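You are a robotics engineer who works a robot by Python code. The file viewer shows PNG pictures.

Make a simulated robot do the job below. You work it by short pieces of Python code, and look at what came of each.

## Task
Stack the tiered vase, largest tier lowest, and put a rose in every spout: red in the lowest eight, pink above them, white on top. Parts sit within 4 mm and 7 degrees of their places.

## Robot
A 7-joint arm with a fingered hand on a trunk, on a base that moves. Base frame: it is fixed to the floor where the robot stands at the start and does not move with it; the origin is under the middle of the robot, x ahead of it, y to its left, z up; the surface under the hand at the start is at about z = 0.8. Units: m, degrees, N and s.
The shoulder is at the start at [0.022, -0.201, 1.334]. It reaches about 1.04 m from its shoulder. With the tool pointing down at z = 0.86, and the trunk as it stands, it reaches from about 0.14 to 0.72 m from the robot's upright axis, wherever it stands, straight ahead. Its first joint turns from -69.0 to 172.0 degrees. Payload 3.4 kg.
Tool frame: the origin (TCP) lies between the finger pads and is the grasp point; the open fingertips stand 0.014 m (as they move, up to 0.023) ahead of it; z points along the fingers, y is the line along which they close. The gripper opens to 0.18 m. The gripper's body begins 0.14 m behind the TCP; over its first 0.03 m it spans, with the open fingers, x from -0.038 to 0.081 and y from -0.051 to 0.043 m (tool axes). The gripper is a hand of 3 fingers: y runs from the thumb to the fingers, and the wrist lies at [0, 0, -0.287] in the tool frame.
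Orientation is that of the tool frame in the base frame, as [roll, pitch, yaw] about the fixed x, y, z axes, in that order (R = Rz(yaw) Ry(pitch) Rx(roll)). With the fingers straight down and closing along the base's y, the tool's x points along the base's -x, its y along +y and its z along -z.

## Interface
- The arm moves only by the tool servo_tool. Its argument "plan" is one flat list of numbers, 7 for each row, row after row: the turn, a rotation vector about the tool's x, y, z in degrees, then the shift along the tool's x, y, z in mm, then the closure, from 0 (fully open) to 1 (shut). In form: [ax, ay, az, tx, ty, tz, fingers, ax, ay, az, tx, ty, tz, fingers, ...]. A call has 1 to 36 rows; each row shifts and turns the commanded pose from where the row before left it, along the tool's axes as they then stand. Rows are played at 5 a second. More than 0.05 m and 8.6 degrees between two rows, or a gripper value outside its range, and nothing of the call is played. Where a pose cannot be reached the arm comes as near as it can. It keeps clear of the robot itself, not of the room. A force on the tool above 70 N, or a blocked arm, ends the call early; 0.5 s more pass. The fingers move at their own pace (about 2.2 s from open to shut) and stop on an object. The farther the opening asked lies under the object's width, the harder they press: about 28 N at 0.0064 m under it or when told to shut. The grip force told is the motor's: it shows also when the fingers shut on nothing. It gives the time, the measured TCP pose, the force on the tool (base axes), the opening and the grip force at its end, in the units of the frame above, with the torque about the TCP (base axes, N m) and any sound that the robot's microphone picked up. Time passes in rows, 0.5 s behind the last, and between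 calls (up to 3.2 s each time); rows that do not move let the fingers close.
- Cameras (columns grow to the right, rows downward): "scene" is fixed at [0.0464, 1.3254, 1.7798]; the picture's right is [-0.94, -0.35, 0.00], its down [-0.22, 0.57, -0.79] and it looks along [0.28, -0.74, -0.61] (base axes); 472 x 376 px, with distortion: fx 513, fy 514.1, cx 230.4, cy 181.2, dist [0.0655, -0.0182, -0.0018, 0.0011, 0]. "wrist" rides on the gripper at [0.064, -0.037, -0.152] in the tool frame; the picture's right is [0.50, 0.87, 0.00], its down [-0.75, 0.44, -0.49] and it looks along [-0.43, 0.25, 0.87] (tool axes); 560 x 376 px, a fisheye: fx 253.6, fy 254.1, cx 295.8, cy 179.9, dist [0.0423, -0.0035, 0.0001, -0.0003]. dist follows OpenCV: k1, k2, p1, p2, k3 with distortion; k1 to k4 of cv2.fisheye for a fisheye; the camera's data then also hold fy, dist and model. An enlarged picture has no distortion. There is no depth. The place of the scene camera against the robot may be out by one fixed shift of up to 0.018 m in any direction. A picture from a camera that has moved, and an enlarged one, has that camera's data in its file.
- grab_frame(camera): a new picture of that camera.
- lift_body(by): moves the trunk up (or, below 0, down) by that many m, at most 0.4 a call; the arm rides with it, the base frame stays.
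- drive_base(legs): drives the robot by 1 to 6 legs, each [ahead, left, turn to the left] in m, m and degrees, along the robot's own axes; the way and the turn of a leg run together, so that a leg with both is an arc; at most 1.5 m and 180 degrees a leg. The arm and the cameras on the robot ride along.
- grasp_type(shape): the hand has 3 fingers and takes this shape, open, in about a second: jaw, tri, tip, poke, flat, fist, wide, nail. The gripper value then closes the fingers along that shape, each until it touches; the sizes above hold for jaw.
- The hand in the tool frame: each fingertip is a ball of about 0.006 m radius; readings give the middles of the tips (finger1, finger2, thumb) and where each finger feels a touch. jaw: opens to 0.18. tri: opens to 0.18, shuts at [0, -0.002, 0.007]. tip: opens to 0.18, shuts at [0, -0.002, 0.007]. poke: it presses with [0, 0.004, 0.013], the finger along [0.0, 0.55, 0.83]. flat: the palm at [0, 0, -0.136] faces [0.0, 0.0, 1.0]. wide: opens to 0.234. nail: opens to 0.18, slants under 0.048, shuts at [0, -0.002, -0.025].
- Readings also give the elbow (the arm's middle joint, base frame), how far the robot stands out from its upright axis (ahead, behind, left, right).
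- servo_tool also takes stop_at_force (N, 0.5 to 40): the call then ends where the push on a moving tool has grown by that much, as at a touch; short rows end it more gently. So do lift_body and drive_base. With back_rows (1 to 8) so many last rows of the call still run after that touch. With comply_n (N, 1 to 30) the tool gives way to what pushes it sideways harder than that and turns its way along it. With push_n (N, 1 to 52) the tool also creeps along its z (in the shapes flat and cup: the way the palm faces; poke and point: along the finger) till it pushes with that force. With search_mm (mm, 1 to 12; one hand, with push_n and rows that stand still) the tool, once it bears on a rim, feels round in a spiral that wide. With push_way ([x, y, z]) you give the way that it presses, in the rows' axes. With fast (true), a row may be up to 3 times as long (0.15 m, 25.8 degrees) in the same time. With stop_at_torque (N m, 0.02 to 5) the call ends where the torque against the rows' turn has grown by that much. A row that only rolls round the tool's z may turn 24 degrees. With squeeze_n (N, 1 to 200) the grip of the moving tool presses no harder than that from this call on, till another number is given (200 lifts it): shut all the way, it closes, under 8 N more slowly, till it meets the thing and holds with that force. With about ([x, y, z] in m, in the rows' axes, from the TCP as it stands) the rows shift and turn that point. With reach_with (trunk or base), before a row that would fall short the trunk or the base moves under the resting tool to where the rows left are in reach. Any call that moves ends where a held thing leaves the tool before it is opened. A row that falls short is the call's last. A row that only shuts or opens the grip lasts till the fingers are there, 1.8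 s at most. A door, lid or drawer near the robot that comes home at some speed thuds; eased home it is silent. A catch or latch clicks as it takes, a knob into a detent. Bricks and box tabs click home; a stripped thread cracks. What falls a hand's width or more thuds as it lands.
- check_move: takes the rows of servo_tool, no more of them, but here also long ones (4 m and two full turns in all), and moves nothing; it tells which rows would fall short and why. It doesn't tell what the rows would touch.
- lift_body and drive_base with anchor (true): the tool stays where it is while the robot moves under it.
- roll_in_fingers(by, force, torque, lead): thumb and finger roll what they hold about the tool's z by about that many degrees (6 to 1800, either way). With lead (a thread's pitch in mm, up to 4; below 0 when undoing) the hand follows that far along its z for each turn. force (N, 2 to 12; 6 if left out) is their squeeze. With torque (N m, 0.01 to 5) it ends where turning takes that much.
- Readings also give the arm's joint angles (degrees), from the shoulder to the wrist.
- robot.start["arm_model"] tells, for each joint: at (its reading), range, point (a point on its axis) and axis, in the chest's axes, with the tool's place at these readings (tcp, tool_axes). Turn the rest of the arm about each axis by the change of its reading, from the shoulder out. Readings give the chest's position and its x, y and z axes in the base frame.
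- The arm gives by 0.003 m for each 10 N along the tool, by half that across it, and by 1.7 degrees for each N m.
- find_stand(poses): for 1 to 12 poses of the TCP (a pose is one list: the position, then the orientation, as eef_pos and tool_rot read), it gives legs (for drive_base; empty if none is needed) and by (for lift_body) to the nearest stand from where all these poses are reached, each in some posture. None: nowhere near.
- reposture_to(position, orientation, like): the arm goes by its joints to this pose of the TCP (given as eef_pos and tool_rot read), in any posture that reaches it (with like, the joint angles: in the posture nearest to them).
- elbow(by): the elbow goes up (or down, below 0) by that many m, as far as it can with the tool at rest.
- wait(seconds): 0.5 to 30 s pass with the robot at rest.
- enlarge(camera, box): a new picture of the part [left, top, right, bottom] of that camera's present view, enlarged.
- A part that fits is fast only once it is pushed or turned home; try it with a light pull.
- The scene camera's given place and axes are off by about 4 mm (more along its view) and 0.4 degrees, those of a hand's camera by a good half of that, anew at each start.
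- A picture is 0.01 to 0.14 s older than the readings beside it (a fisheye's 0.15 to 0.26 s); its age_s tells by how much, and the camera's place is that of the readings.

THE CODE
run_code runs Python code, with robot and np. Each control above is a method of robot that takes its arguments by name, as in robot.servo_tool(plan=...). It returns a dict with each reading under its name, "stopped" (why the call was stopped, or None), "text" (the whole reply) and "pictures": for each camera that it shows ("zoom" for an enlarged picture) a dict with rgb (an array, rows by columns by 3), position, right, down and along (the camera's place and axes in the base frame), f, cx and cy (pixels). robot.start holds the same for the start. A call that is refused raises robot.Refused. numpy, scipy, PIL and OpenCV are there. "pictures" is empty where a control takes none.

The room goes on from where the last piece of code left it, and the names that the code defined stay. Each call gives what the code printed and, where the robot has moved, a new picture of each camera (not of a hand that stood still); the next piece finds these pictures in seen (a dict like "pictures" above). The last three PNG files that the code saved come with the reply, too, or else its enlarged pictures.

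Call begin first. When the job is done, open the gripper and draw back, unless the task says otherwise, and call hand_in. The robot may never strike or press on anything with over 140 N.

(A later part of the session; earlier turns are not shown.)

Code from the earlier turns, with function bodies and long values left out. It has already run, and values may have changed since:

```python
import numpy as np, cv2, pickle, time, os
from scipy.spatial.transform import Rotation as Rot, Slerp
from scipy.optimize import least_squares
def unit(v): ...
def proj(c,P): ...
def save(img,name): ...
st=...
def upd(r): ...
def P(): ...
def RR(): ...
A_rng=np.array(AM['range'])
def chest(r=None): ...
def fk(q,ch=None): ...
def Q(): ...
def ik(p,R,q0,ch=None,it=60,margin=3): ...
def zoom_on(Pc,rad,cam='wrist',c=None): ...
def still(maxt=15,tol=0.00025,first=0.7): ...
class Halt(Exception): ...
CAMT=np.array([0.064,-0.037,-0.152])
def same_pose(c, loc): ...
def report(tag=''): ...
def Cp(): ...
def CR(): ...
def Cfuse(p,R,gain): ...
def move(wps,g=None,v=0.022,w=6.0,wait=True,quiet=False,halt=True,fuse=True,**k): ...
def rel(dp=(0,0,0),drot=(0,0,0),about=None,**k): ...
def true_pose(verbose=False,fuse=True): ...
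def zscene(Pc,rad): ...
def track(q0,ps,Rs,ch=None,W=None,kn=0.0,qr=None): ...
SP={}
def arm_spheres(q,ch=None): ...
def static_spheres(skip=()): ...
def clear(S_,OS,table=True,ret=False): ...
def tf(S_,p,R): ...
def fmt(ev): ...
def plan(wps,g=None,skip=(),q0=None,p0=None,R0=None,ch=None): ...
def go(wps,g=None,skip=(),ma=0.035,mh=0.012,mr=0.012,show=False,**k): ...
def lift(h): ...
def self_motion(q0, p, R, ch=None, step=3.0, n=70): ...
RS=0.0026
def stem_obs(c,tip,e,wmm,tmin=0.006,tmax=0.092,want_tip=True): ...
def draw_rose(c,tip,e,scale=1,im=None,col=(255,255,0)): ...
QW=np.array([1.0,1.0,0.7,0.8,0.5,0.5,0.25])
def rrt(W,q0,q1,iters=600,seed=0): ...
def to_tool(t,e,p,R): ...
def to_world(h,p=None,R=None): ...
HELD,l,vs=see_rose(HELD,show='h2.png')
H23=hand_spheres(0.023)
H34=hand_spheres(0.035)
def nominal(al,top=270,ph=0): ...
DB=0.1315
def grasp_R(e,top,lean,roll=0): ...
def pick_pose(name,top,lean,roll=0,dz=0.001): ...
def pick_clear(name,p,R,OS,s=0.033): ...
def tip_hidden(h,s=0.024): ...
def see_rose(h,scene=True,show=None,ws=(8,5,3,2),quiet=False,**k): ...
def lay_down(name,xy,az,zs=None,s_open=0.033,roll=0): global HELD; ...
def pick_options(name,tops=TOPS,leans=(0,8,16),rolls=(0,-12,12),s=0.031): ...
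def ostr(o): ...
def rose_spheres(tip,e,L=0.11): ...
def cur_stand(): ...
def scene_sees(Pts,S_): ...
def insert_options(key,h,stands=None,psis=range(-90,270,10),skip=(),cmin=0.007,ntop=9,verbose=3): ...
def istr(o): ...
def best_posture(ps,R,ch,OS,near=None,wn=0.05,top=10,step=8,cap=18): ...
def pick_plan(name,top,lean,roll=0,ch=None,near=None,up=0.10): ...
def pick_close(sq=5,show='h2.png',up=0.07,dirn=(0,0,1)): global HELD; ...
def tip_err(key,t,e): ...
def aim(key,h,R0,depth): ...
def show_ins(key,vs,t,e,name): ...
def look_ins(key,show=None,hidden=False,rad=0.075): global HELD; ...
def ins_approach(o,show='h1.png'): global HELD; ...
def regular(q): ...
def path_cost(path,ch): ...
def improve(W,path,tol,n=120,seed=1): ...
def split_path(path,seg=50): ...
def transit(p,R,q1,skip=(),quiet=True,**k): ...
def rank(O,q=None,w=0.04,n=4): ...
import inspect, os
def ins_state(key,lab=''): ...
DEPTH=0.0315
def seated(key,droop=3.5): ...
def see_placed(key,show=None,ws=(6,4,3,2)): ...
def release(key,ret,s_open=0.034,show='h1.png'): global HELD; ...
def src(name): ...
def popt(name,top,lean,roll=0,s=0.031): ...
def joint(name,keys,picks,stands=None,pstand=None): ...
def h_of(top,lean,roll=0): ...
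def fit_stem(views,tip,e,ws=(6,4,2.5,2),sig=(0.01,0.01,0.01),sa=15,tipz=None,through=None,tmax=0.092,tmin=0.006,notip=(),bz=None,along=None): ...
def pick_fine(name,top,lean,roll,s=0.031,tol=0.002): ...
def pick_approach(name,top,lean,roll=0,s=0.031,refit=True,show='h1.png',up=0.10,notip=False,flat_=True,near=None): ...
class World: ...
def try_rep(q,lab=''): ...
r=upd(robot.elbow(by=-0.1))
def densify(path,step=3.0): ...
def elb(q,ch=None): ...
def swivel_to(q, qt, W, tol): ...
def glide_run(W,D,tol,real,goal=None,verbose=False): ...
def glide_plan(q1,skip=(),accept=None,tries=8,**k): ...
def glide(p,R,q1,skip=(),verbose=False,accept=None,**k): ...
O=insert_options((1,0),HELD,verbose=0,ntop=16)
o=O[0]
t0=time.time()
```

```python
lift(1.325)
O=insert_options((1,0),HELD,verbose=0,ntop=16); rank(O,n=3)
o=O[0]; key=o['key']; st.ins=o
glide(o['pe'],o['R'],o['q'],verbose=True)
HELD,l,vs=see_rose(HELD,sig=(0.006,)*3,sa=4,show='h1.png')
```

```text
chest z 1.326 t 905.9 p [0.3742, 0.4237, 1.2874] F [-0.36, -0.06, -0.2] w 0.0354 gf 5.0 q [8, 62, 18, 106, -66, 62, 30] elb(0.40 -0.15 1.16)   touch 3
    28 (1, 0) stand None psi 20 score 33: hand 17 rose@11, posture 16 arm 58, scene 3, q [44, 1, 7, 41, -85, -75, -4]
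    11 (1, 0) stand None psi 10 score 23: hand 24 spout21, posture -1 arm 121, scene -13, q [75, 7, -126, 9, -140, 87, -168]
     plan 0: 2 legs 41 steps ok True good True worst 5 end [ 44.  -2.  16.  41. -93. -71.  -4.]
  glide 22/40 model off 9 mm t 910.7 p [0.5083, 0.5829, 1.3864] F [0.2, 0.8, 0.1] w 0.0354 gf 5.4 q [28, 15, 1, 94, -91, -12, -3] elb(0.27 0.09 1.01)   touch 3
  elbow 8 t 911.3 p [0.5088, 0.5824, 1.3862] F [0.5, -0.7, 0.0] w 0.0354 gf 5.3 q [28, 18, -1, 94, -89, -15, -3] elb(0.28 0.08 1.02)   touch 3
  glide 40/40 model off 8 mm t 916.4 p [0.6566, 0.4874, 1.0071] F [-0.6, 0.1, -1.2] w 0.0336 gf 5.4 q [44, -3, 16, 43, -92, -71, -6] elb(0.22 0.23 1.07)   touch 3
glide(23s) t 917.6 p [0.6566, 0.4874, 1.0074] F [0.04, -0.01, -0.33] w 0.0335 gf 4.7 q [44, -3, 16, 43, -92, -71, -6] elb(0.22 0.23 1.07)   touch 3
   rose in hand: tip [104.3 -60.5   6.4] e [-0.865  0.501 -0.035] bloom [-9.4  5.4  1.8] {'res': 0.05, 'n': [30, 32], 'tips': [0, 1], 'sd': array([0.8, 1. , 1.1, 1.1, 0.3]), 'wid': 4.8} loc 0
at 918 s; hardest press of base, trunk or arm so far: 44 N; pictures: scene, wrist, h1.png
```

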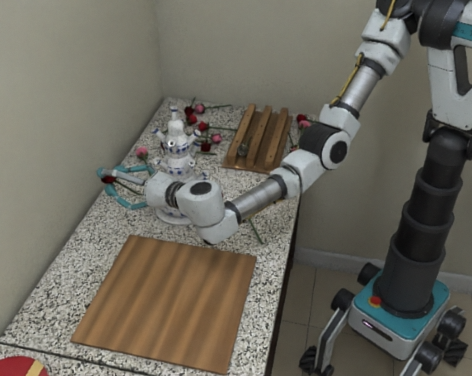

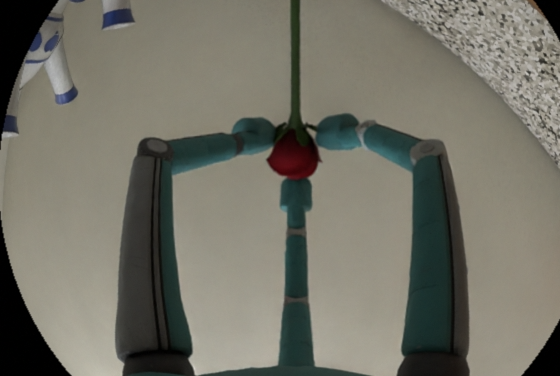

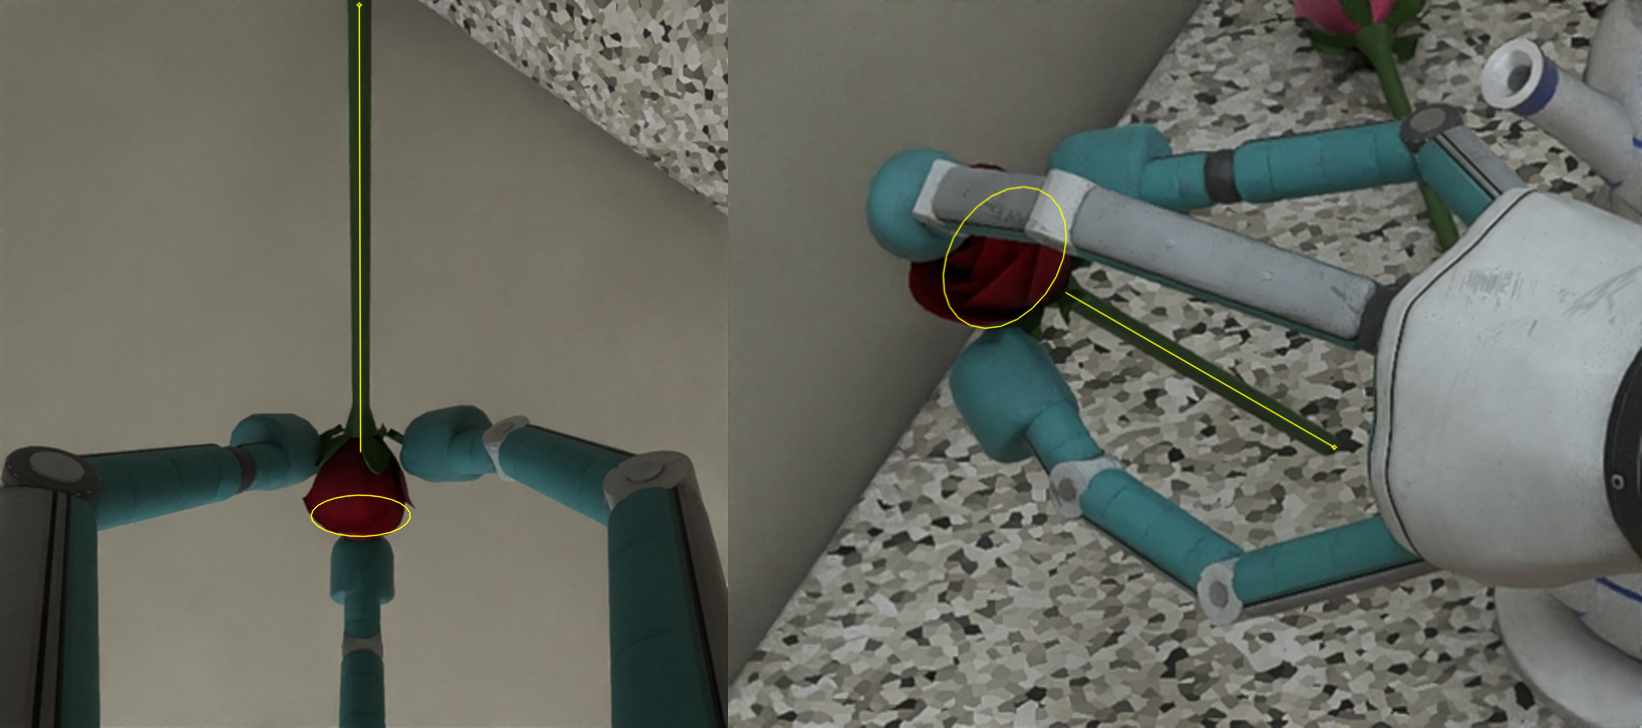

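```python
def fit_stem(views,tip,e,ws=(6,4,2.5,2),sig=(0.01,0.01,0.01),sa=15,tipz=None,through=None,tmax=0.092,tmin=0.006,notip=(),bz=None,along=None,bloom=None,shift=None):
    # shift=(view index, sigma): that view may be displaced against the others
    tip0=np.array(tip,float); e0=unit(e); b1=unit(np.cross(e0,[0.1,0.2,1.0] if abs(e0[2])<0.9 else [1,0,0])); b2=np.cross(e0,b1); x=np.zeros(8)
    un=lambda x,i=-1:(tip0+x[:3]*1e-3+(x[5:]*1e-3 if shift is not None and i==shift[0] else 0),unit(e0+np.radians(x[3])*b1+np.radians(x[4])*b2))
    for w in ws:
        obs=[stem_obs(c,*un(x,i),w,tmin,tmax,i not in notip) for i,c in enumerate(views)]
        def f(x,info=False):
            out=[]
            for i,(c,(o,tp)) in enumerate(zip(views,obs)):
                t,e=un(x,i)
                if o:
                    uv=proj(c,t+np.array([a[0] for a in o])[:,None]*e); out.append(((uv-np.array([a[1] for a in o]))@o[0][2])/np.array([a[3] for a in o])/0.4)
                if tp is not None: out.append([((proj(c,t+e*RS)[0]-tp[0])@tp[1])/tp[2]/0.25])
            if info: return np.concatenate(out) if out else np.array([9.])
            t,e=un(x)
            out+=[x[:3]/(np.array(sig)*1000),x[3:5]/sa,x[5:]/(shift[1]*1000 if shift is not None else 1)]
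            if tipz is not None: out.append([((t+e*RS)[2]-tipz[0])/tipz[1]])
            if bz is not None: out.append([((t+e*DB)[2]-bz[0])/bz[1]])
            if along is not None and not any(tp is not None for o,tp in obs): out.append([((t-tip0)@e0)/along])
            if through is not None: d=through[0]-t; out.append((d-(d@e)*e)/through[1])
            if bloom is not None: out+=[(t+e*DB-bloom[0])/bloom[1]/2]*4
            return np.concatenate(out)
        s=least_squares(f,x,loss='soft_l1'); x=s.x
    t,e=un(x); r=f(x,True); cov=np.linalg.inv(s.jac.T@s.jac+1e-9*np.eye(8))
    return t,e,dict(res=round(float(np.median(np.abs(r))*0.4),2),n=[len(o) for o,tp in obs],tips=[int(tp is not None) for o,tp in obs],sd=np.sqrt(np.diag(cov))[:5].round(1),wid=round(float(np.median([a[4] for o,_ in obs for a in o] or [0])),1),sh=x[5:].round(1))
def see_rose(h,scene=True,show=None,ws=(8,5,3,2),quiet=False,**k):
    l=true_pose()[2]; t,e=to_world(h,l['tcp'],l['R']); c=same_pose(zoom_on(t+e*0.07,0.09),l); vs=[c]
    if scene: vs.append(zscene(t+e*0.07,0.085))
    t,e,info=fit_stem(vs,t,e,ws=ws,bloom=(t+e*DB,0.0012),shift=(1,0.0005 if l['nloc']>15 else 0.0012),tmax=0.1,notip=(0,) if tip_hidden(h)<0.3 else (),**k); h=to_tool(t,e,l['tcp'],l['R'])
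    if not quiet: print('   rose in hand: tip',(h[0]*1000).round(1),'e',h[1].round(3),'bloom',((h[0]+h[1]*DB)*1000).round(1),info,'loc',l['nloc'])
    if show: save(np.hstack([cv2.resize(draw_rose(v,t,e,1.3 if i==0 else 1.93),(728 if i==0 else 914,728)) for i,v in enumerate(vs)]),show)
    l['info']=info
    return h,l,vs
h0=(np.array([114.2,-64.9,2.8])*1e-3,unit(np.array([-0.868,0.496,0.023])))
HELD,l,vs=see_rose(h0,sig=(0.008,)*3,sa=6,show='h1.png')
print(st.bias,l['d'],st.r['fingertips'],l['tcp'],P())
print(src('localize')[1])
```

```text
rose in hand: tip [112.8 -65.6  14.4] e [-0.862  0.503 -0.063] bloom [-0.5  0.5  6.2] {'res': 0.05, 'n': [31, 32], 'tips': [0, 1], 'sd': array([1.6, 0.9, 1. , 0.8, 0.3]), 'wid': 5.0, 'sh': array([ 0.7, -0.6,  1.4])} loc 0
Traceback (most recent call last):
  File "code129", line 36, in <module>
    print(st.bias,l['d'],st.r['fingertips'],l['tcp'],P())
                  ~^^^^^
KeyError: 'd'
at 918 s; hardest press of base, trunk or arm so far: 44 N; pictures: h1.png
```

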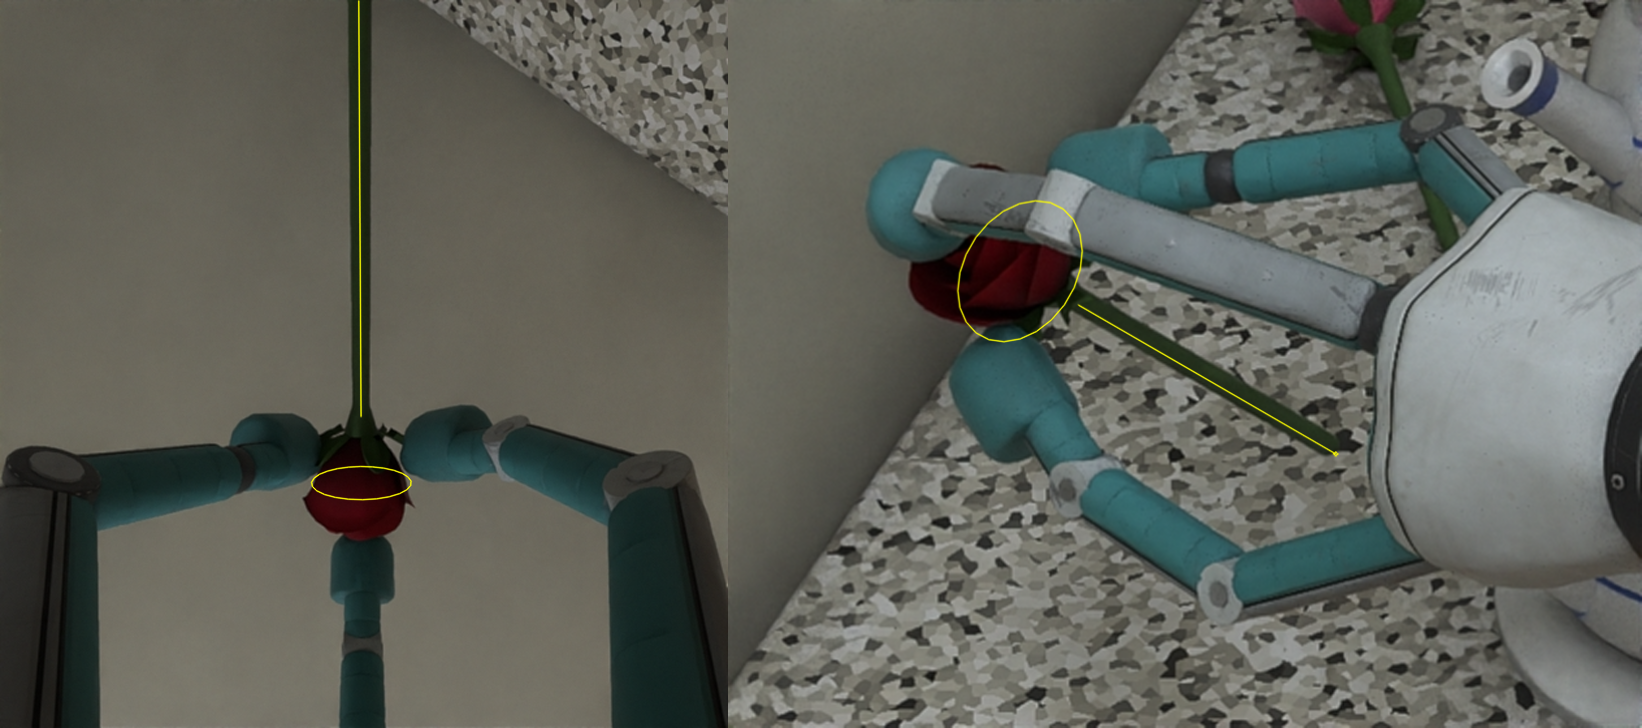

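```python
def look_ins(key,show=None,hidden=False,rad=0.075):
    global HELD
    r,a,az=SP[key]; l=true_pose()[2]; t,e=to_world(HELD,l['tcp'],l['R']); mid=r+a*0.035; loc=l['nloc']>15
    try: c=zoom_on(mid,rad)
    except Exception as ex: c=zoom_on(t+e*0.08,0.08)
    vs=[same_pose(c,l),zscene(mid,rad-0.01)]
    ax=(t-r)@a; tmin=max(0.005,-ax+0.004)
    hid=scene_sees([t-e*0.004,t+e*0.003],np.vstack([tf(H23,l['tcp'],l['R']),arm_spheres(Q())]))<-0.004
    notip=(0,1) if hidden else ((0,) if tip_hidden(HELD)<0.3 else ())+((1,) if hid else ())
    t,e,info=fit_stem(vs,t,e,ws=(5,3,2),bloom=(t+e*DB,0.001),shift=(1,0.0004 if loc else 0.0012),sig=(0.003,)*3,sa=2,tmin=tmin,tmax=0.102,notip=notip)
    if not hidden: HELD=to_tool(t,e,l['tcp'],l['R'])
    if not loc:
        t=t+info['sh']*1e-3
        if info['n'][1]>8: Cfuse(l['tcp']+info['sh']*1e-3,l['R'],0.35)
    ax,lat,ang=tip_err(key,t,e); cross=lat+(e-(e@a)*a)*(-ax)
    print('   tip %.1f mm out, off %s (%.1f), at rim %.1f, angle %.1f |'%(ax*1000,(lat*1000).round(1),np.linalg.norm(lat)*1000,np.linalg.norm(cross)*1000,ang),'res',info['res'],'n',info['n'],'tips',info['tips'],'sd',info['sd'][:3],'sh',info['sh'],'loc',l['nloc'],'h',(HELD[0]*1000).round(1))
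    if show: show_ins(key,vs,t,e,show)
    return dict(t=t,e=e,ax=ax,lat=np.linalg.norm(lat),cross=np.linalg.norm(cross),ang=ang,info=info,l=l,vs=vs)
print(st.bias,st.r['fingertips'])
p_,R_=aim(key,HELD,o['R'],DEPTH); ev=plan([aim(key,HELD,o['R'],-0.014),aim(key,HELD,o['R'],0.0)]); print(fmt(ev)); print(clear(tf(H23,p_,R_),static_spheres()))
go(aim(key,HELD,o['R'],-0.014),v=0.008,mh=0.005,mr=0.002,ma=0.03,quiet=True,stop_at_force=2)
m=look_ins(key,'h1.png')
```

```text
[0.0006 0.0004 0.0003] [[0.019, 0.0114, 0.0067], [-0.0187, 0.0108, 0.0075], [0.0001, -0.0219, 0.0066]]
arm 81 rose@11@5, hand 42 spout30@5, rose -6 spout10@5, ikerr 0.2, q [42, -4, 18, 44, -91, -73, -6] marg [108, 19, 129, 40, 72, 42, 166]
(np.float64(0.02279630321517454), 'rose@11', 42)
   tip 17.0 mm out, off [ 8.7 -2.8 -1.6] (9.3), at rim 10.0, angle 2.5 | res 0.1 n [33, 32] tips [0, 1] sd [1.  0.8 1. ] sh [ 0.3 -0.2  1.3] loc 16 h [110.8 -64.2  21.1]
at 921 s; hardest press of base, trunk or arm so far: 44 N; pictures: scene, wrist, h1.png
```

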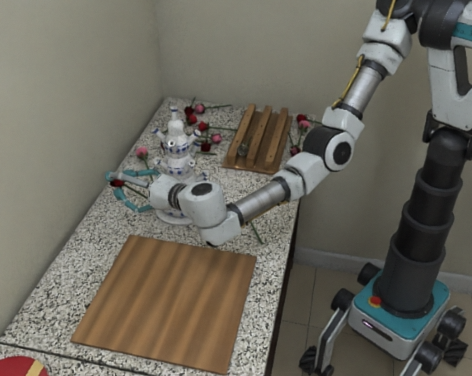

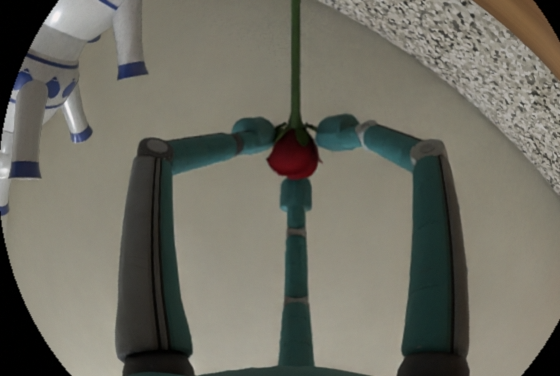

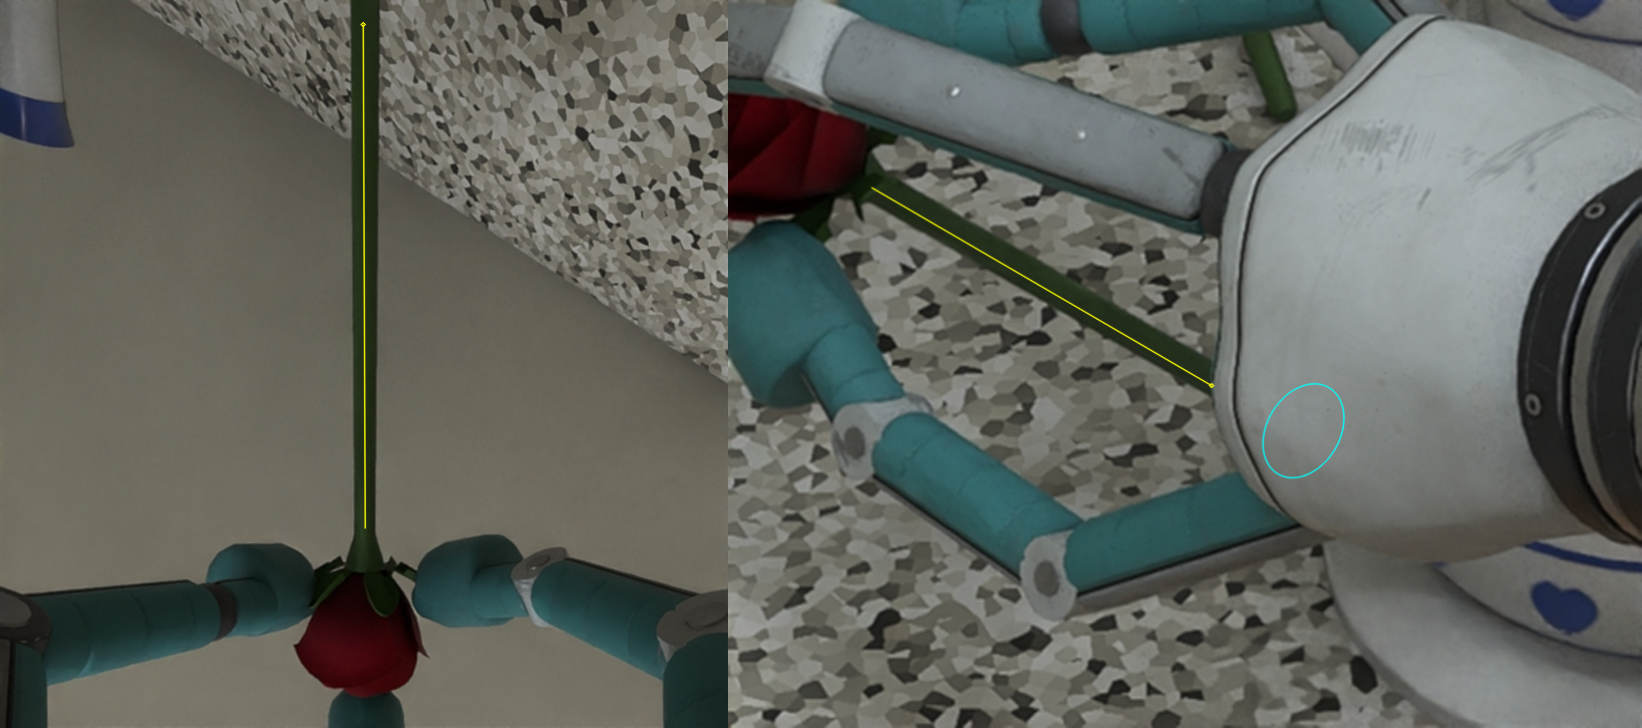

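```python
h1=(np.array([112.8,-65.6,14.4])*1e-3,unit(np.array([-0.862,0.503,-0.063]))); HELD=h1
r_,a_,_=SP[key]
pe_,Re_=aim(key,HELD,o['R'],-0.05)
def swing(p,R,h,ang):
    b=p+R@(h[0]+h[1]*DB); Rs=Rot.from_rotvec(np.radians(ang)*(R@h[1])).as_matrix(); return b+Rs@(p-b),Rs@R
cam=np.array([0.0464,1.3254,1.7798])
for ang in (-30,-20,-10,0,10,20,30):
    p_,R_=swing(pe_,Re_,HELD,ang); ev=plan([(pe_,Re_),(p_,R_)]); t,e=to_world(HELD,p_,R_)
    n1=unit(np.cross(e,p_+R_@CAMT-t)); n2=unit(np.cross(e,cam-t))
    print(ang,fmt(ev),'planes %.0f'%np.degrees(np.arccos(abs(n1@n2))),'vis %.0f'%(1000*scene_sees([t,t+e*0.03,t+e*0.06],np.vstack([tf(H23,p_,R_),arm_spheres(ev['qs'][-1])]))))
```

```text
-30 arm 82 rose@11@9, hand 52 spout30@0, rose 13 spout10@0, ikerr 99.3, q [62, 0, 79, 11, -164, -78, 17] marg [106, 19, 64, 9, 0, 37, 155] planes 20 vis -1
-20 arm 89 rose@11@0, hand 52 spout30@0, rose 13 spout10@0, ikerr 44.3, q [58, -2, 36, 15, -119, -85, 11] marg [111, 19, 109, 13, 45, 30, 161] planes 10 vis -3
-10 arm 89 rose@11@0, hand 52 spout30@0, rose 13 spout10@0, ikerr 4.6, q [63, 2, 28, 3, -109, -84, 15] marg [107, 19, 119, 1, 55, 31, 157] planes 0 vis -29
0 arm 89 rose@11@0, hand 52 spout30@0, rose 12 spout10@0, ikerr 0.2, q [49, -3, 20, 38, -93, -73, -6] marg [111, 19, 127, 36, 71, 42, 166] planes 10 vis -3
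10 arm 89 rose@11@0, hand 52 spout30@0, rose 13 spout10@0, ikerr 0.3, q [44, -7, 23, 55, -85, -65, -21] marg [110, 16, 124, 37, 71, 42, 151] planes 20 vis -1
20 arm 89 rose@11@0, hand 50 spout41@8, rose 13 spout10@0, ikerr 0.2, q [42, -10, 27, 67, -74, -58, -37] marg [108, 13, 120, 37, 71, 42, 135] planes 30 vis -5
30 arm 90 rose@11@0, hand 44 spout41@9, rose 13 spout10@0, ikerr 0.3, q [42, -12, 32, 76, -60, -56, -55] marg [108, 11, 115, 37, 71, 42, 117] planes 40 vis -7
at 921 s; hardest press of base, trunk or arm so far: 44 N; pictures: none, as the robot has not moved
```

```python
go((pe_,Re_),v=0.01,mr=0.002,quiet=True)
go(swing(pe_,Re_,HELD,30),v=0.015,w=4,mr=0.005,quiet=True)
h2,l,vs=see_rose(HELD,sig=(0.008,)*3,sa=6,show='h1.png')
```

```text
rose in hand: tip [111.3 -67.6  16.2] e [-0.855  0.514 -0.063] bloom [-1.2 -0.   8. ] {'res': 0.05, 'n': [30, 18], 'tips': [0, 0], 'sd': array([1. , 0.7, 1.1, 0.3, 0.3]), 'wid': 4.9, 'sh': array([ 0.1,  0.4, -0.3])} loc 60
at 928 s; hardest press of base, trunk or arm so far: 44 N; pictures: scene, wrist, h1.png
```

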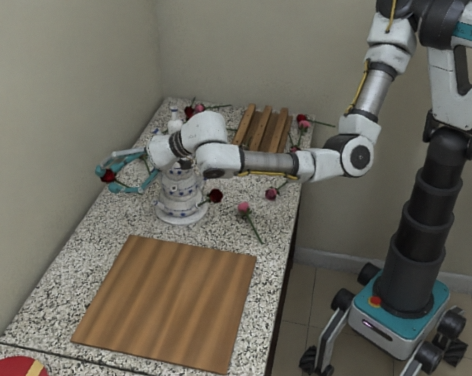

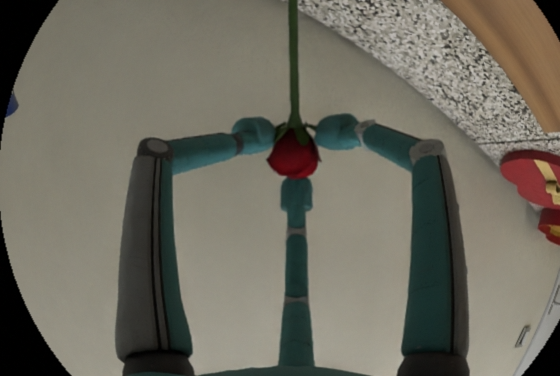

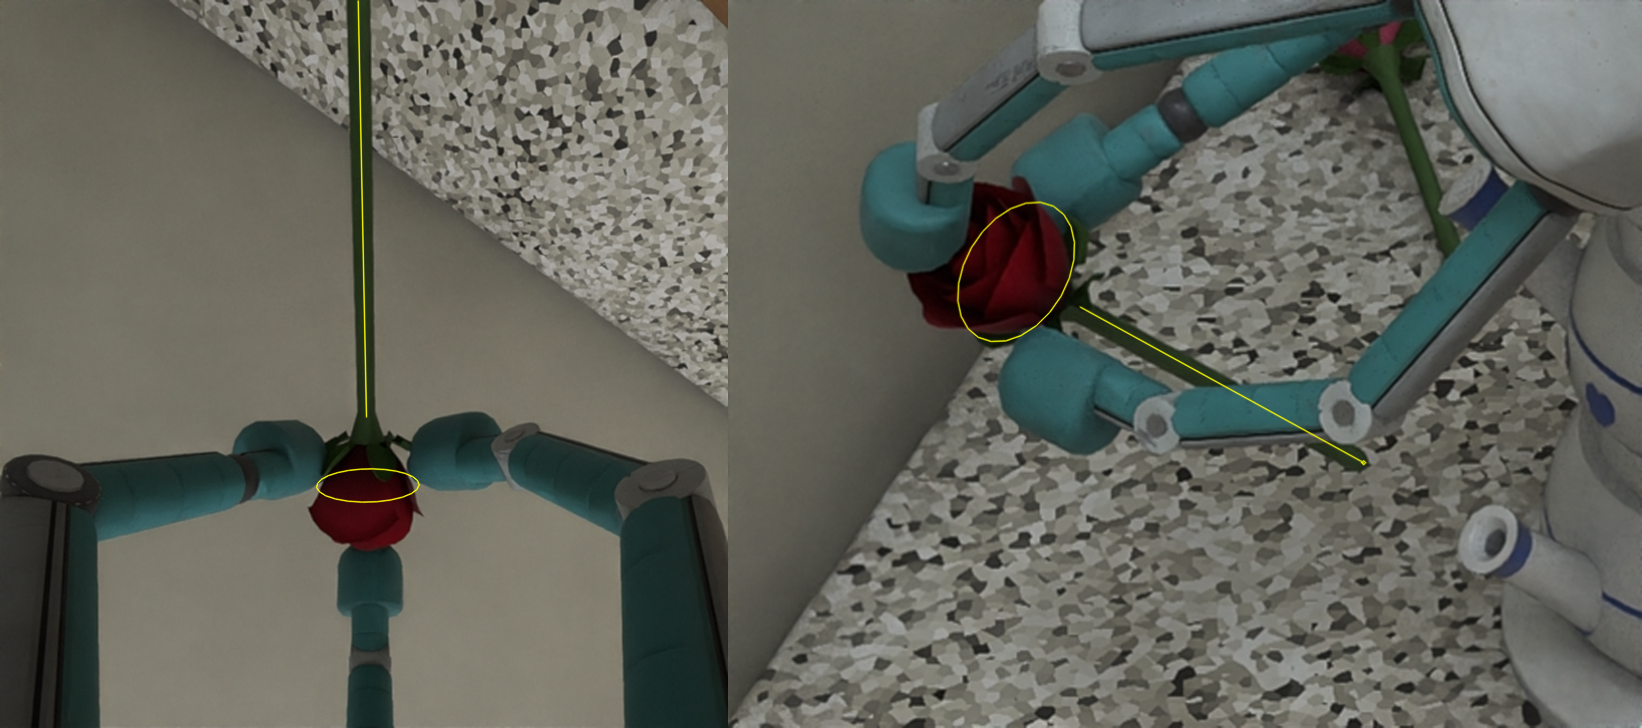

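```python
HELD=h2; R30=CR().copy(); OS=static_spheres()
for ang in (0,-5,-10,-20,-30):
    Rn=swing(Cp(),R30,HELD,ang)[1]; out=[]
    for d in (-0.006,0.01,0.02,DEPTH):
        p_,R_=aim(key,HELD,Rn,d); c=clear(tf(H23,p_,R_),OS); out.append('%.0f %s'%(c[0]*1000,c[1]))
    ev=plan([aim(key,HELD,Rn,-0.03),aim(key,HELD,Rn,DEPTH)]); c=clear(tf(H34,p_,R_),OS); c2=clear(tf(H34,p_-R_[:,2]*0.05,R_),OS)
    print(ang,out,'open %.0f %.0f'%(c[0]*1000,c2[0]*1000),fmt(ev))
```

```text
0 ['10 spout30', '-3 spout30', '-6 spout30', '-5 spout30'] open -9 3 arm 85 rose@11@7, hand -6 spout30@5, rose -11 spout10@4, ikerr 0.2, q [32, -15, 32, 83, -58, -52, -53] marg [98, 8, 115, 61, 105, 59, 118]
-5 ['14 spout30', '4 spout30', '2 spout30', '-0 rose@11'] open -0 8 arm 78 rose@11@7, hand -0 rose@11@7, rose -11 spout10@4, ikerr 0.2, q [32, -14, 30, 78, -67, -52, -43] marg [98, 9, 116, 66, 97, 59, 120]
-10 ['20 spout30', '12 spout30', '3 rose@11', '-7 rose@11'] open -7 5 arm 75 rose@11@7, hand -7 rose@11@7, rose -11 spout10@7, ikerr 0.2, q [32, -13, 28, 74, -74, -54, -34] marg [98, 10, 116, 68, 90, 59, 120]
-20 ['32 rose@11', '17 rose@11', '9 rose@11', '0 rose@11'] open 0 12 arm 77 rose@11@9, hand 0 rose@11@9, rose -11 spout10@9, ikerr 0.3, q [34, -10, 25, 62, -86, -61, -17] marg [100, 11, 116, 56, 78, 52, 120]
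-30 ['46 spout30', '36 rose@11', '30 rose@11', '24 rose@11'] open 24 33 arm 75 rose@11@11, hand 24 rose@11@11, rose -11 spout10@8, ikerr 0.3, q [39, -6, 22, 47, -95, -71, -3] marg [105, 11, 116, 39, 69, 43, 120]
at 928 s; hardest press of base, trunk or arm so far: 44 N; pictures: none, as the robot has not moved
```

```python
Rs=lambda ang: swing(Cp(),R30,HELD,ang)[1]
go(aim(key,HELD,Rs(-2),-0.012),v=0.008,mh=0.008,mr=0.001,quiet=True,stop_at_force=2)
m=look_ins(key,'h0.png')
go(aim(key,HELD,Rs(-2),-0.005),v=0.003,mh=0.008,mr=-0.02,quiet=True,stop_at_force=2)
m=look_ins(key,'h1.png')
```

```text
tip 12.7 mm out, off [-1.4  1.3 -0.4] (2.0), at rim 2.2, angle 1.0 | res 0.05 n [33, 17] tips [0, 0] sd [1.  0.6 0.9] sh [-0. -0.  0.] loc 78 h [111.7 -67.3  14.9]
   tip 4.2 mm out, off [-1.6  1.9 -0.6] (2.6), at rim 2.6, angle 1.2 | res 0.05 n [32, 17] tips [0, 0] sd [1.1 0.7 1. ] sh [-0.  -0.1  0.1] loc 88 h [113.4 -64.   12.3]
at 935 s; hardest press of base, trunk or arm so far: 44 N; pictures: scene, wrist, h0.png, h1.png
```

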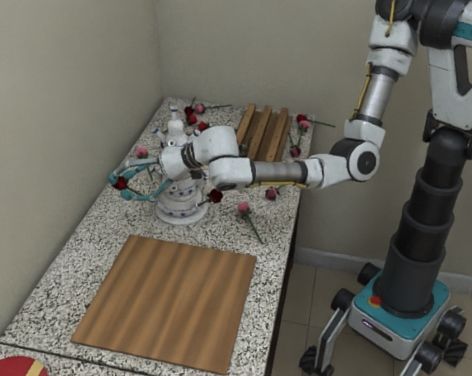

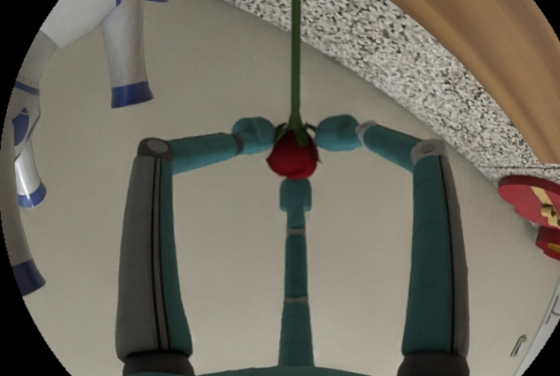

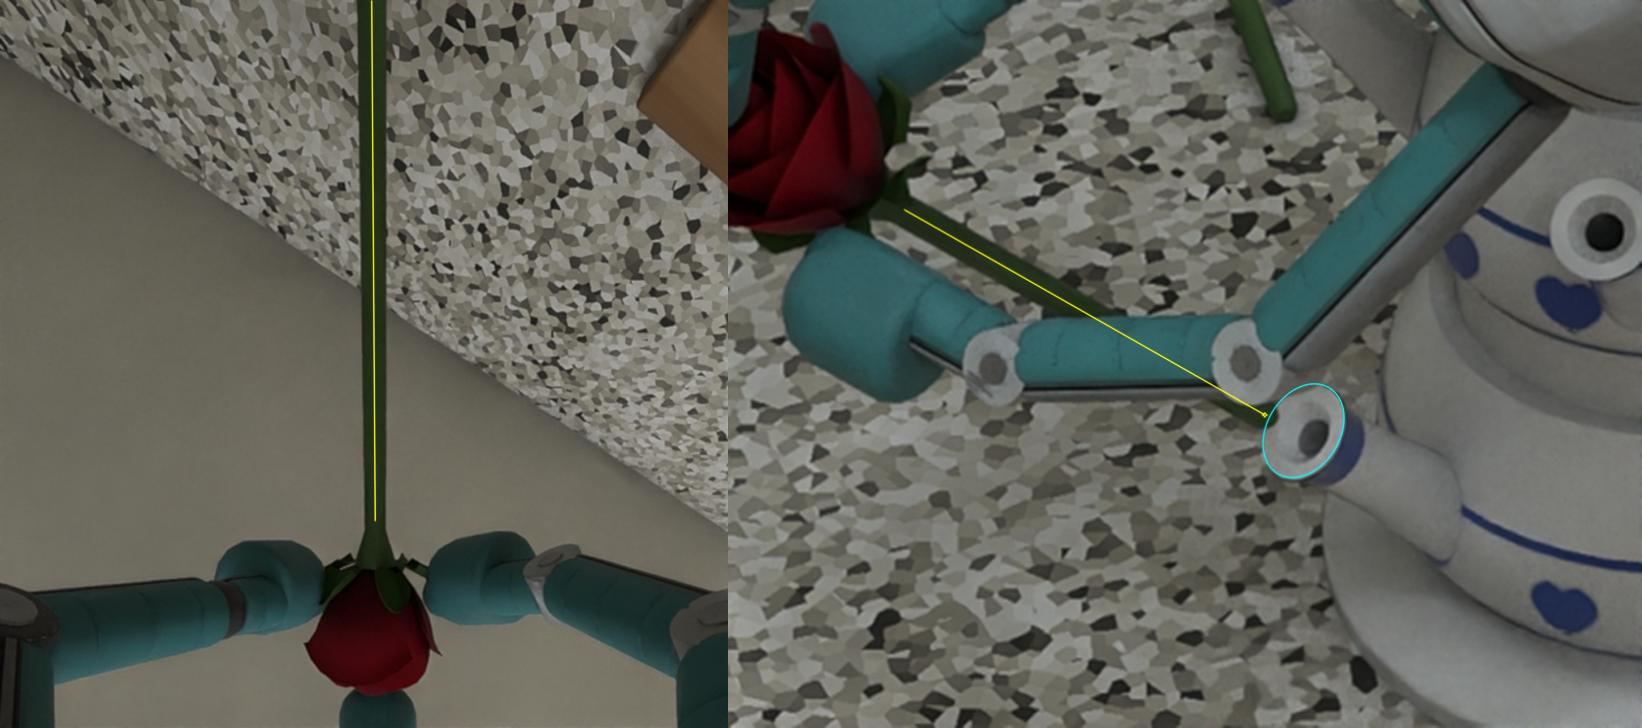

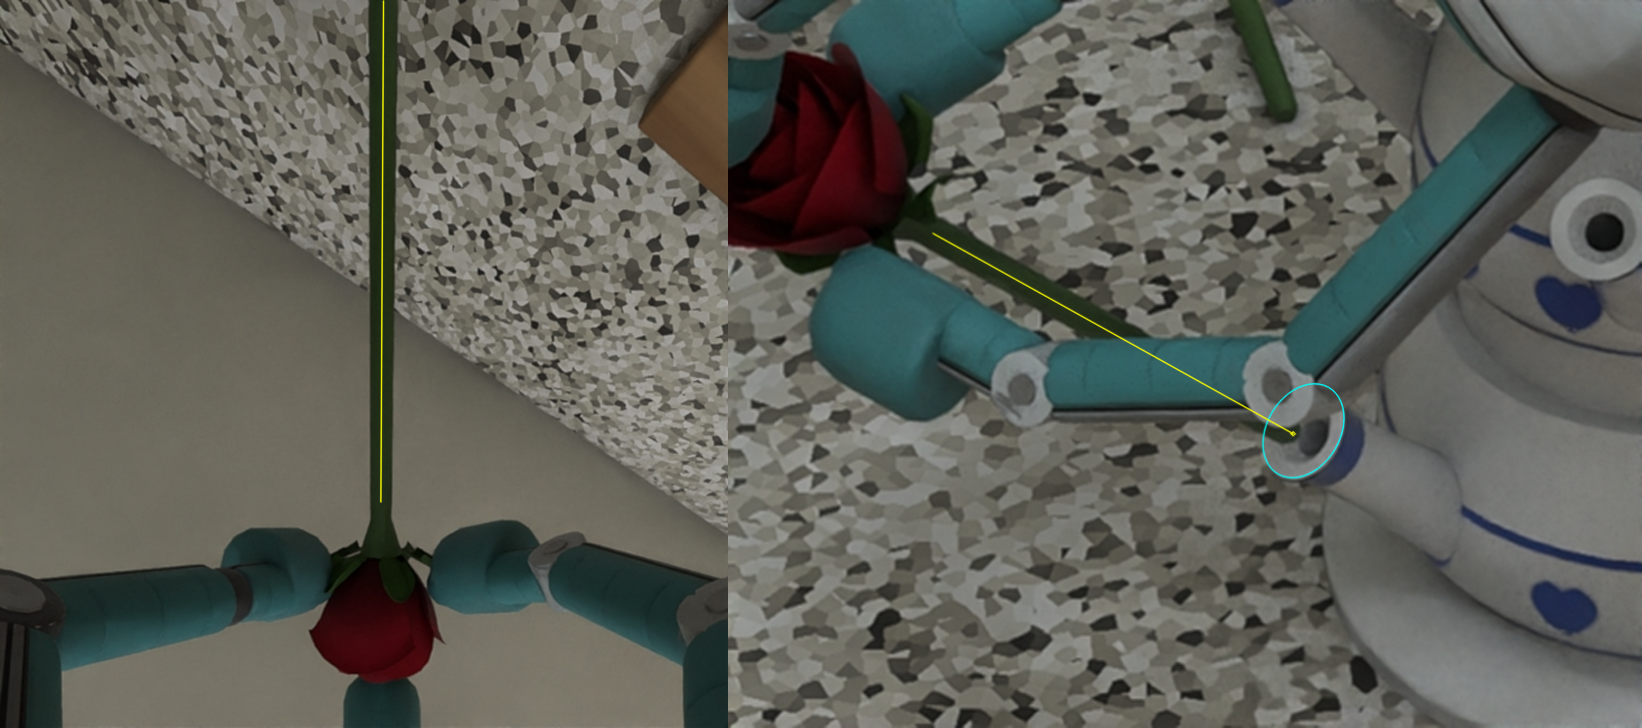

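```python
for i in range(3):
    move(aim(key,HELD,Rs(-3),-0.004),v=0.002,quiet=True,stop_at_force=1.5); m=look_ins(key)
    if m['lat']<0.0017: break
if m['lat']<0.0022:
    move(aim(key,HELD,Rs(-10),0.009),v=0.0015,w=1.0,quiet=True,stop_at_force=1.5,halt=False); ins_state(key,'in')
    m=look_ins(key,'h1.png',hidden=True)
```

```text
tip 2.4 mm out, off [ 2.4 -2.1  0.5] (3.2), at rim 3.2, angle 0.2 | res 0.04 n [32, 19] tips [0, 0] sd [0.9 0.6 1. ] sh [ 0.  0. -0.] loc 78 h [112.6 -65.7  12.9]
   tip 4.4 mm out, off [ 1.7 -0.1 -0.6] (1.8), at rim 1.9, angle 1.1 | res 0.03 n [33, 20] tips [0, 0] sd [1.  0.6 0.9] sh [ 0.1  0.2 -0.1] loc 82 h [111.5 -67.4  15.3]
   tip 5.6 mm out, off [-2.3  2.2 -0.6] (3.2), at rim 3.4, angle 1.6 | res 0.04 n [33, 18] tips [0, 0] sd [1.  0.6 1. ] sh [-0.  -0.1  0.1] loc 79 h [114.  -62.8  13.6]
at 942 s; hardest press of base, trunk or arm so far: 44 N; pictures: scene, wrist, 1414_zoom.png, 1416_zoom.png, 1418_zoom.png
```

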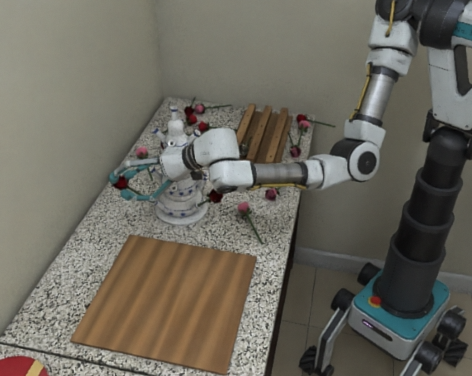

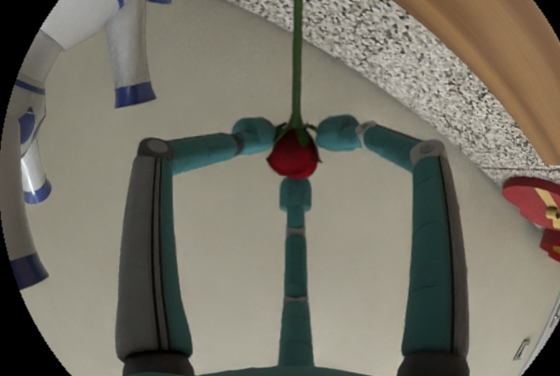

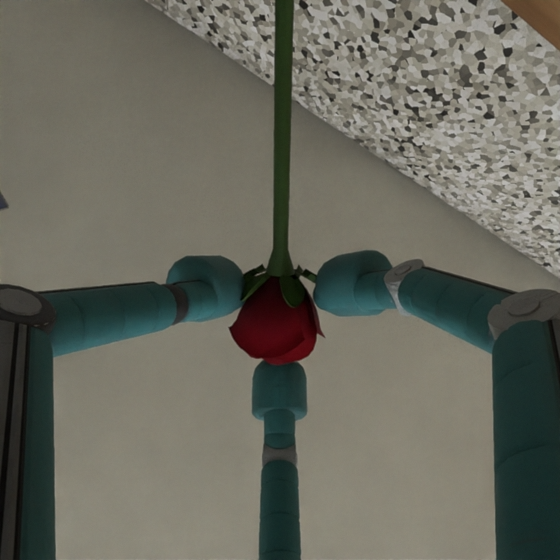

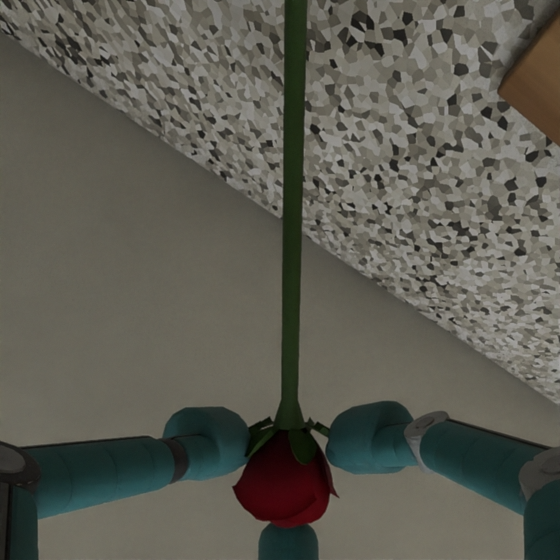

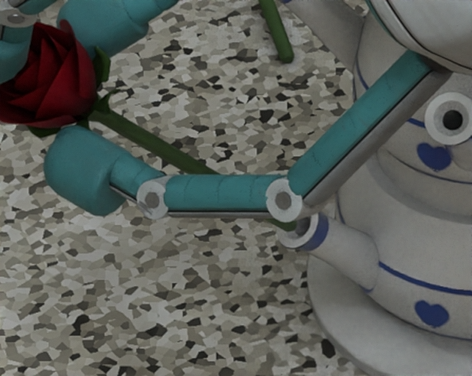

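```python
def h_mix(ha,hb,w):
    b=(ha[0]+ha[1]*DB)*(1-w)+(hb[0]+hb[1]*DB)*w; e=unit(ha[1]*(1-w)+hb[1]*w); return b-e*DB,e
b_=HELD[0]+HELD[1]*DB; t_=np.array([112.7,-65.3,14.0])*1e-3; e_=unit(b_-t_); HELD=(t_,e_); print(b_,np.linalg.norm(b_-t_))
move(aim(key,HELD,Rs(-4),-0.004),v=0.002,quiet=True,stop_at_force=1.5)
move(aim(key,HELD,Rs(-10),0.009),v=0.0015,w=1.0,quiet=True,stop_at_force=1.5,halt=False); ins_state(key,'in')
m=look_ins(key,'h1.png',hidden=True)
```

```text
[-0.0009  0.0008  0.0078] 0.13161716940373036
  in depth 8.4 lat 0.4 ang 0.1 Fax 0.08 Flat 0.23 w 0.0324 
   tip -9.0 mm out, off [ 0.5 -0.6  0.2] (0.8), at rim 0.9, angle 0.3 | res 0.05 n [30, 28] tips [0, 0] sd [0.9 0.5 0.8] sh [ 0.   0.1 -0.1] loc 68 h [112.7 -65.3  14. ]
at 948 s; hardest press of base, trunk or arm so far: 44 N; pictures: scene, wrist, h1.png
```

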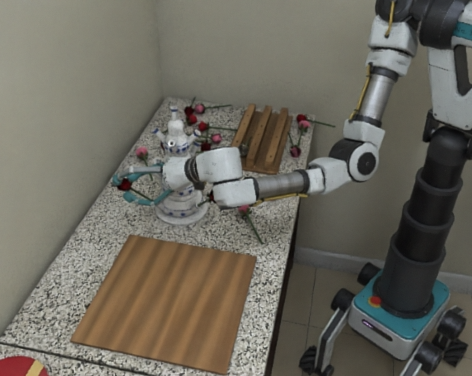

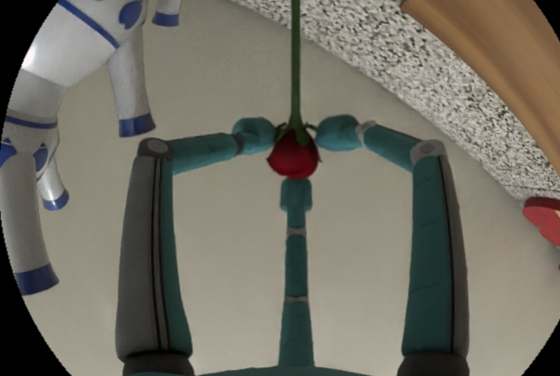

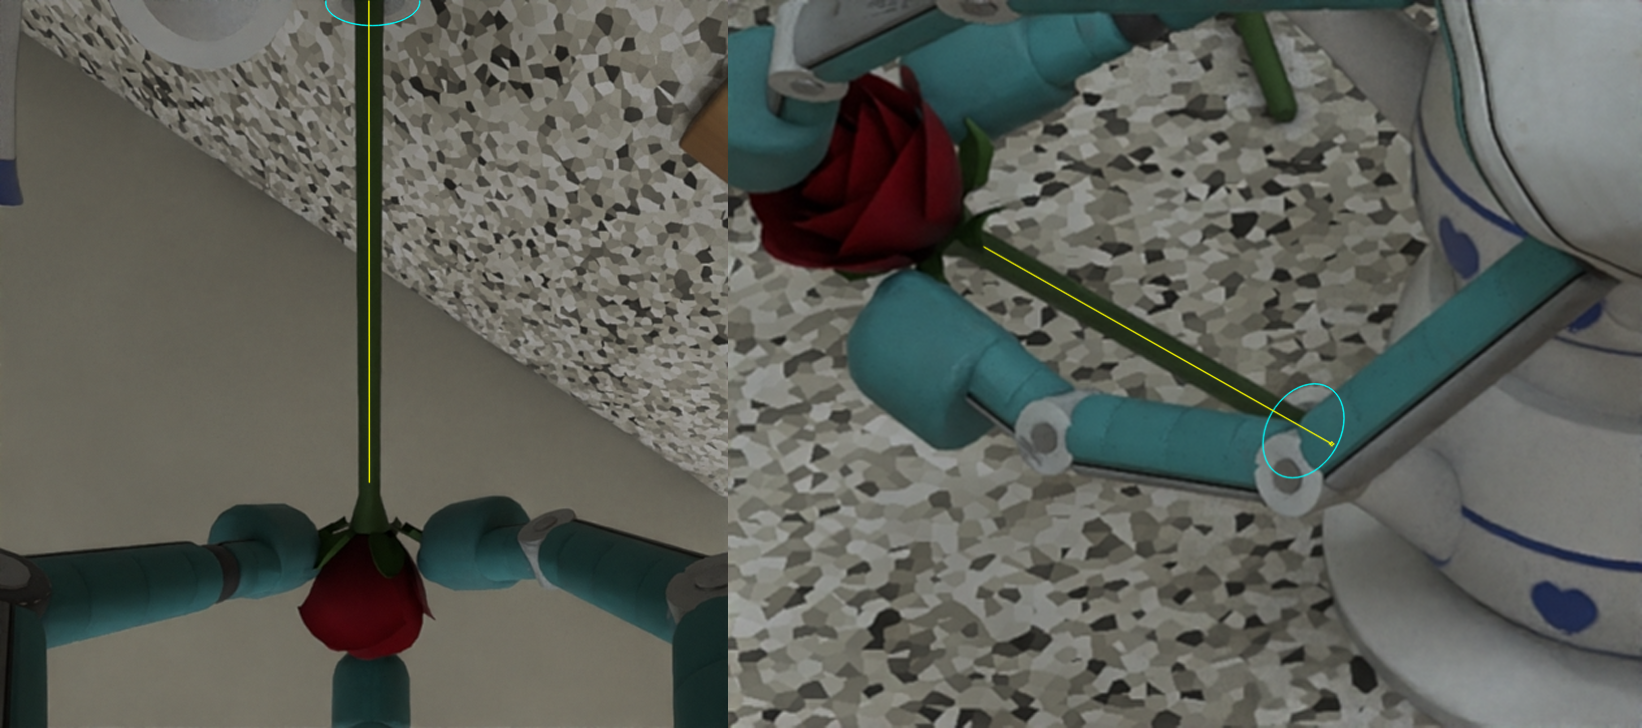

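```python
def seat(key,R0):
    move(aim(key,HELD,R0,0.027),v=0.002,quiet=True,stop_at_force=1.5,halt=False); s_=st.r['stopped']; d,fa=ins_state(key,'in')
    if s_ and d<0.029: raise Halt('stopped early')
    for dd in (0.033,0.035,0.037):
        move(aim(key,HELD,R0,dd),v=0.001,quiet=True,stop_at_force=1.8,halt=False); s_=st.r['stopped']
        if s_: upd(robot.wait(seconds=0.6))
        d,fa=ins_state(key,'seat %.0f %s'%(dd*1000,bool(s_)))
        if s_ or fa>0.8: break
    else: raise Halt('no bottom')
    if d<0.0285: raise Halt('too shallow')
    if fa>2.2: rel(SP[key][1]*0.0005,v=0.001,quiet=True); ins_state(key,'ease')
    return d,fa
wps=[aim(key,HELD,Rs(a),0.010) for a in (-14,-18,-22,-26,-30)]
print(fmt(plan(wps)))
move(wps,v=0.006,w=1.5,quiet=True,stop_at_force=1.5); ins_state(key,'swung')
R0=CR().copy(); seat(key,R0)
m=look_ins(key,'h0.png',hidden=True)
```

```text
arm 78 rose@11@5, hand 10 rose@11@1, rose -9 spout10@0, ikerr 0.3, q [40, -5, 20, 45, -94, -71, -4] marg [99, 12, 122, 43, 70, 44, 140]
  swung depth 10.2 lat 0.6 ang 0.2 Fax -0.14 Flat 0.39 w 0.0331 
  in depth 26.8 lat 1.6 ang 0.2 Fax 0.34 Flat 0.31 w 0.0323 
  seat 33 False depth 32.2 lat 0.7 ang 0.3 Fax 1.49 Flat 0.28 w 0.0324 
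   tip -32.6 mm out, off [ 0.3 -0.1 -0.1] (0.4), at rim 0.3, angle 0.6 | res 0.05 n [22, 22] tips [0, 0] sd [1.9 0.8 0.9] sh [ 0.1  0.2 -0.1] loc 66 h [112.7 -65.3  14. ]
at 960 s; hardest press of base, trunk or arm so far: 44 N; pictures: scene, wrist, h0.png
```

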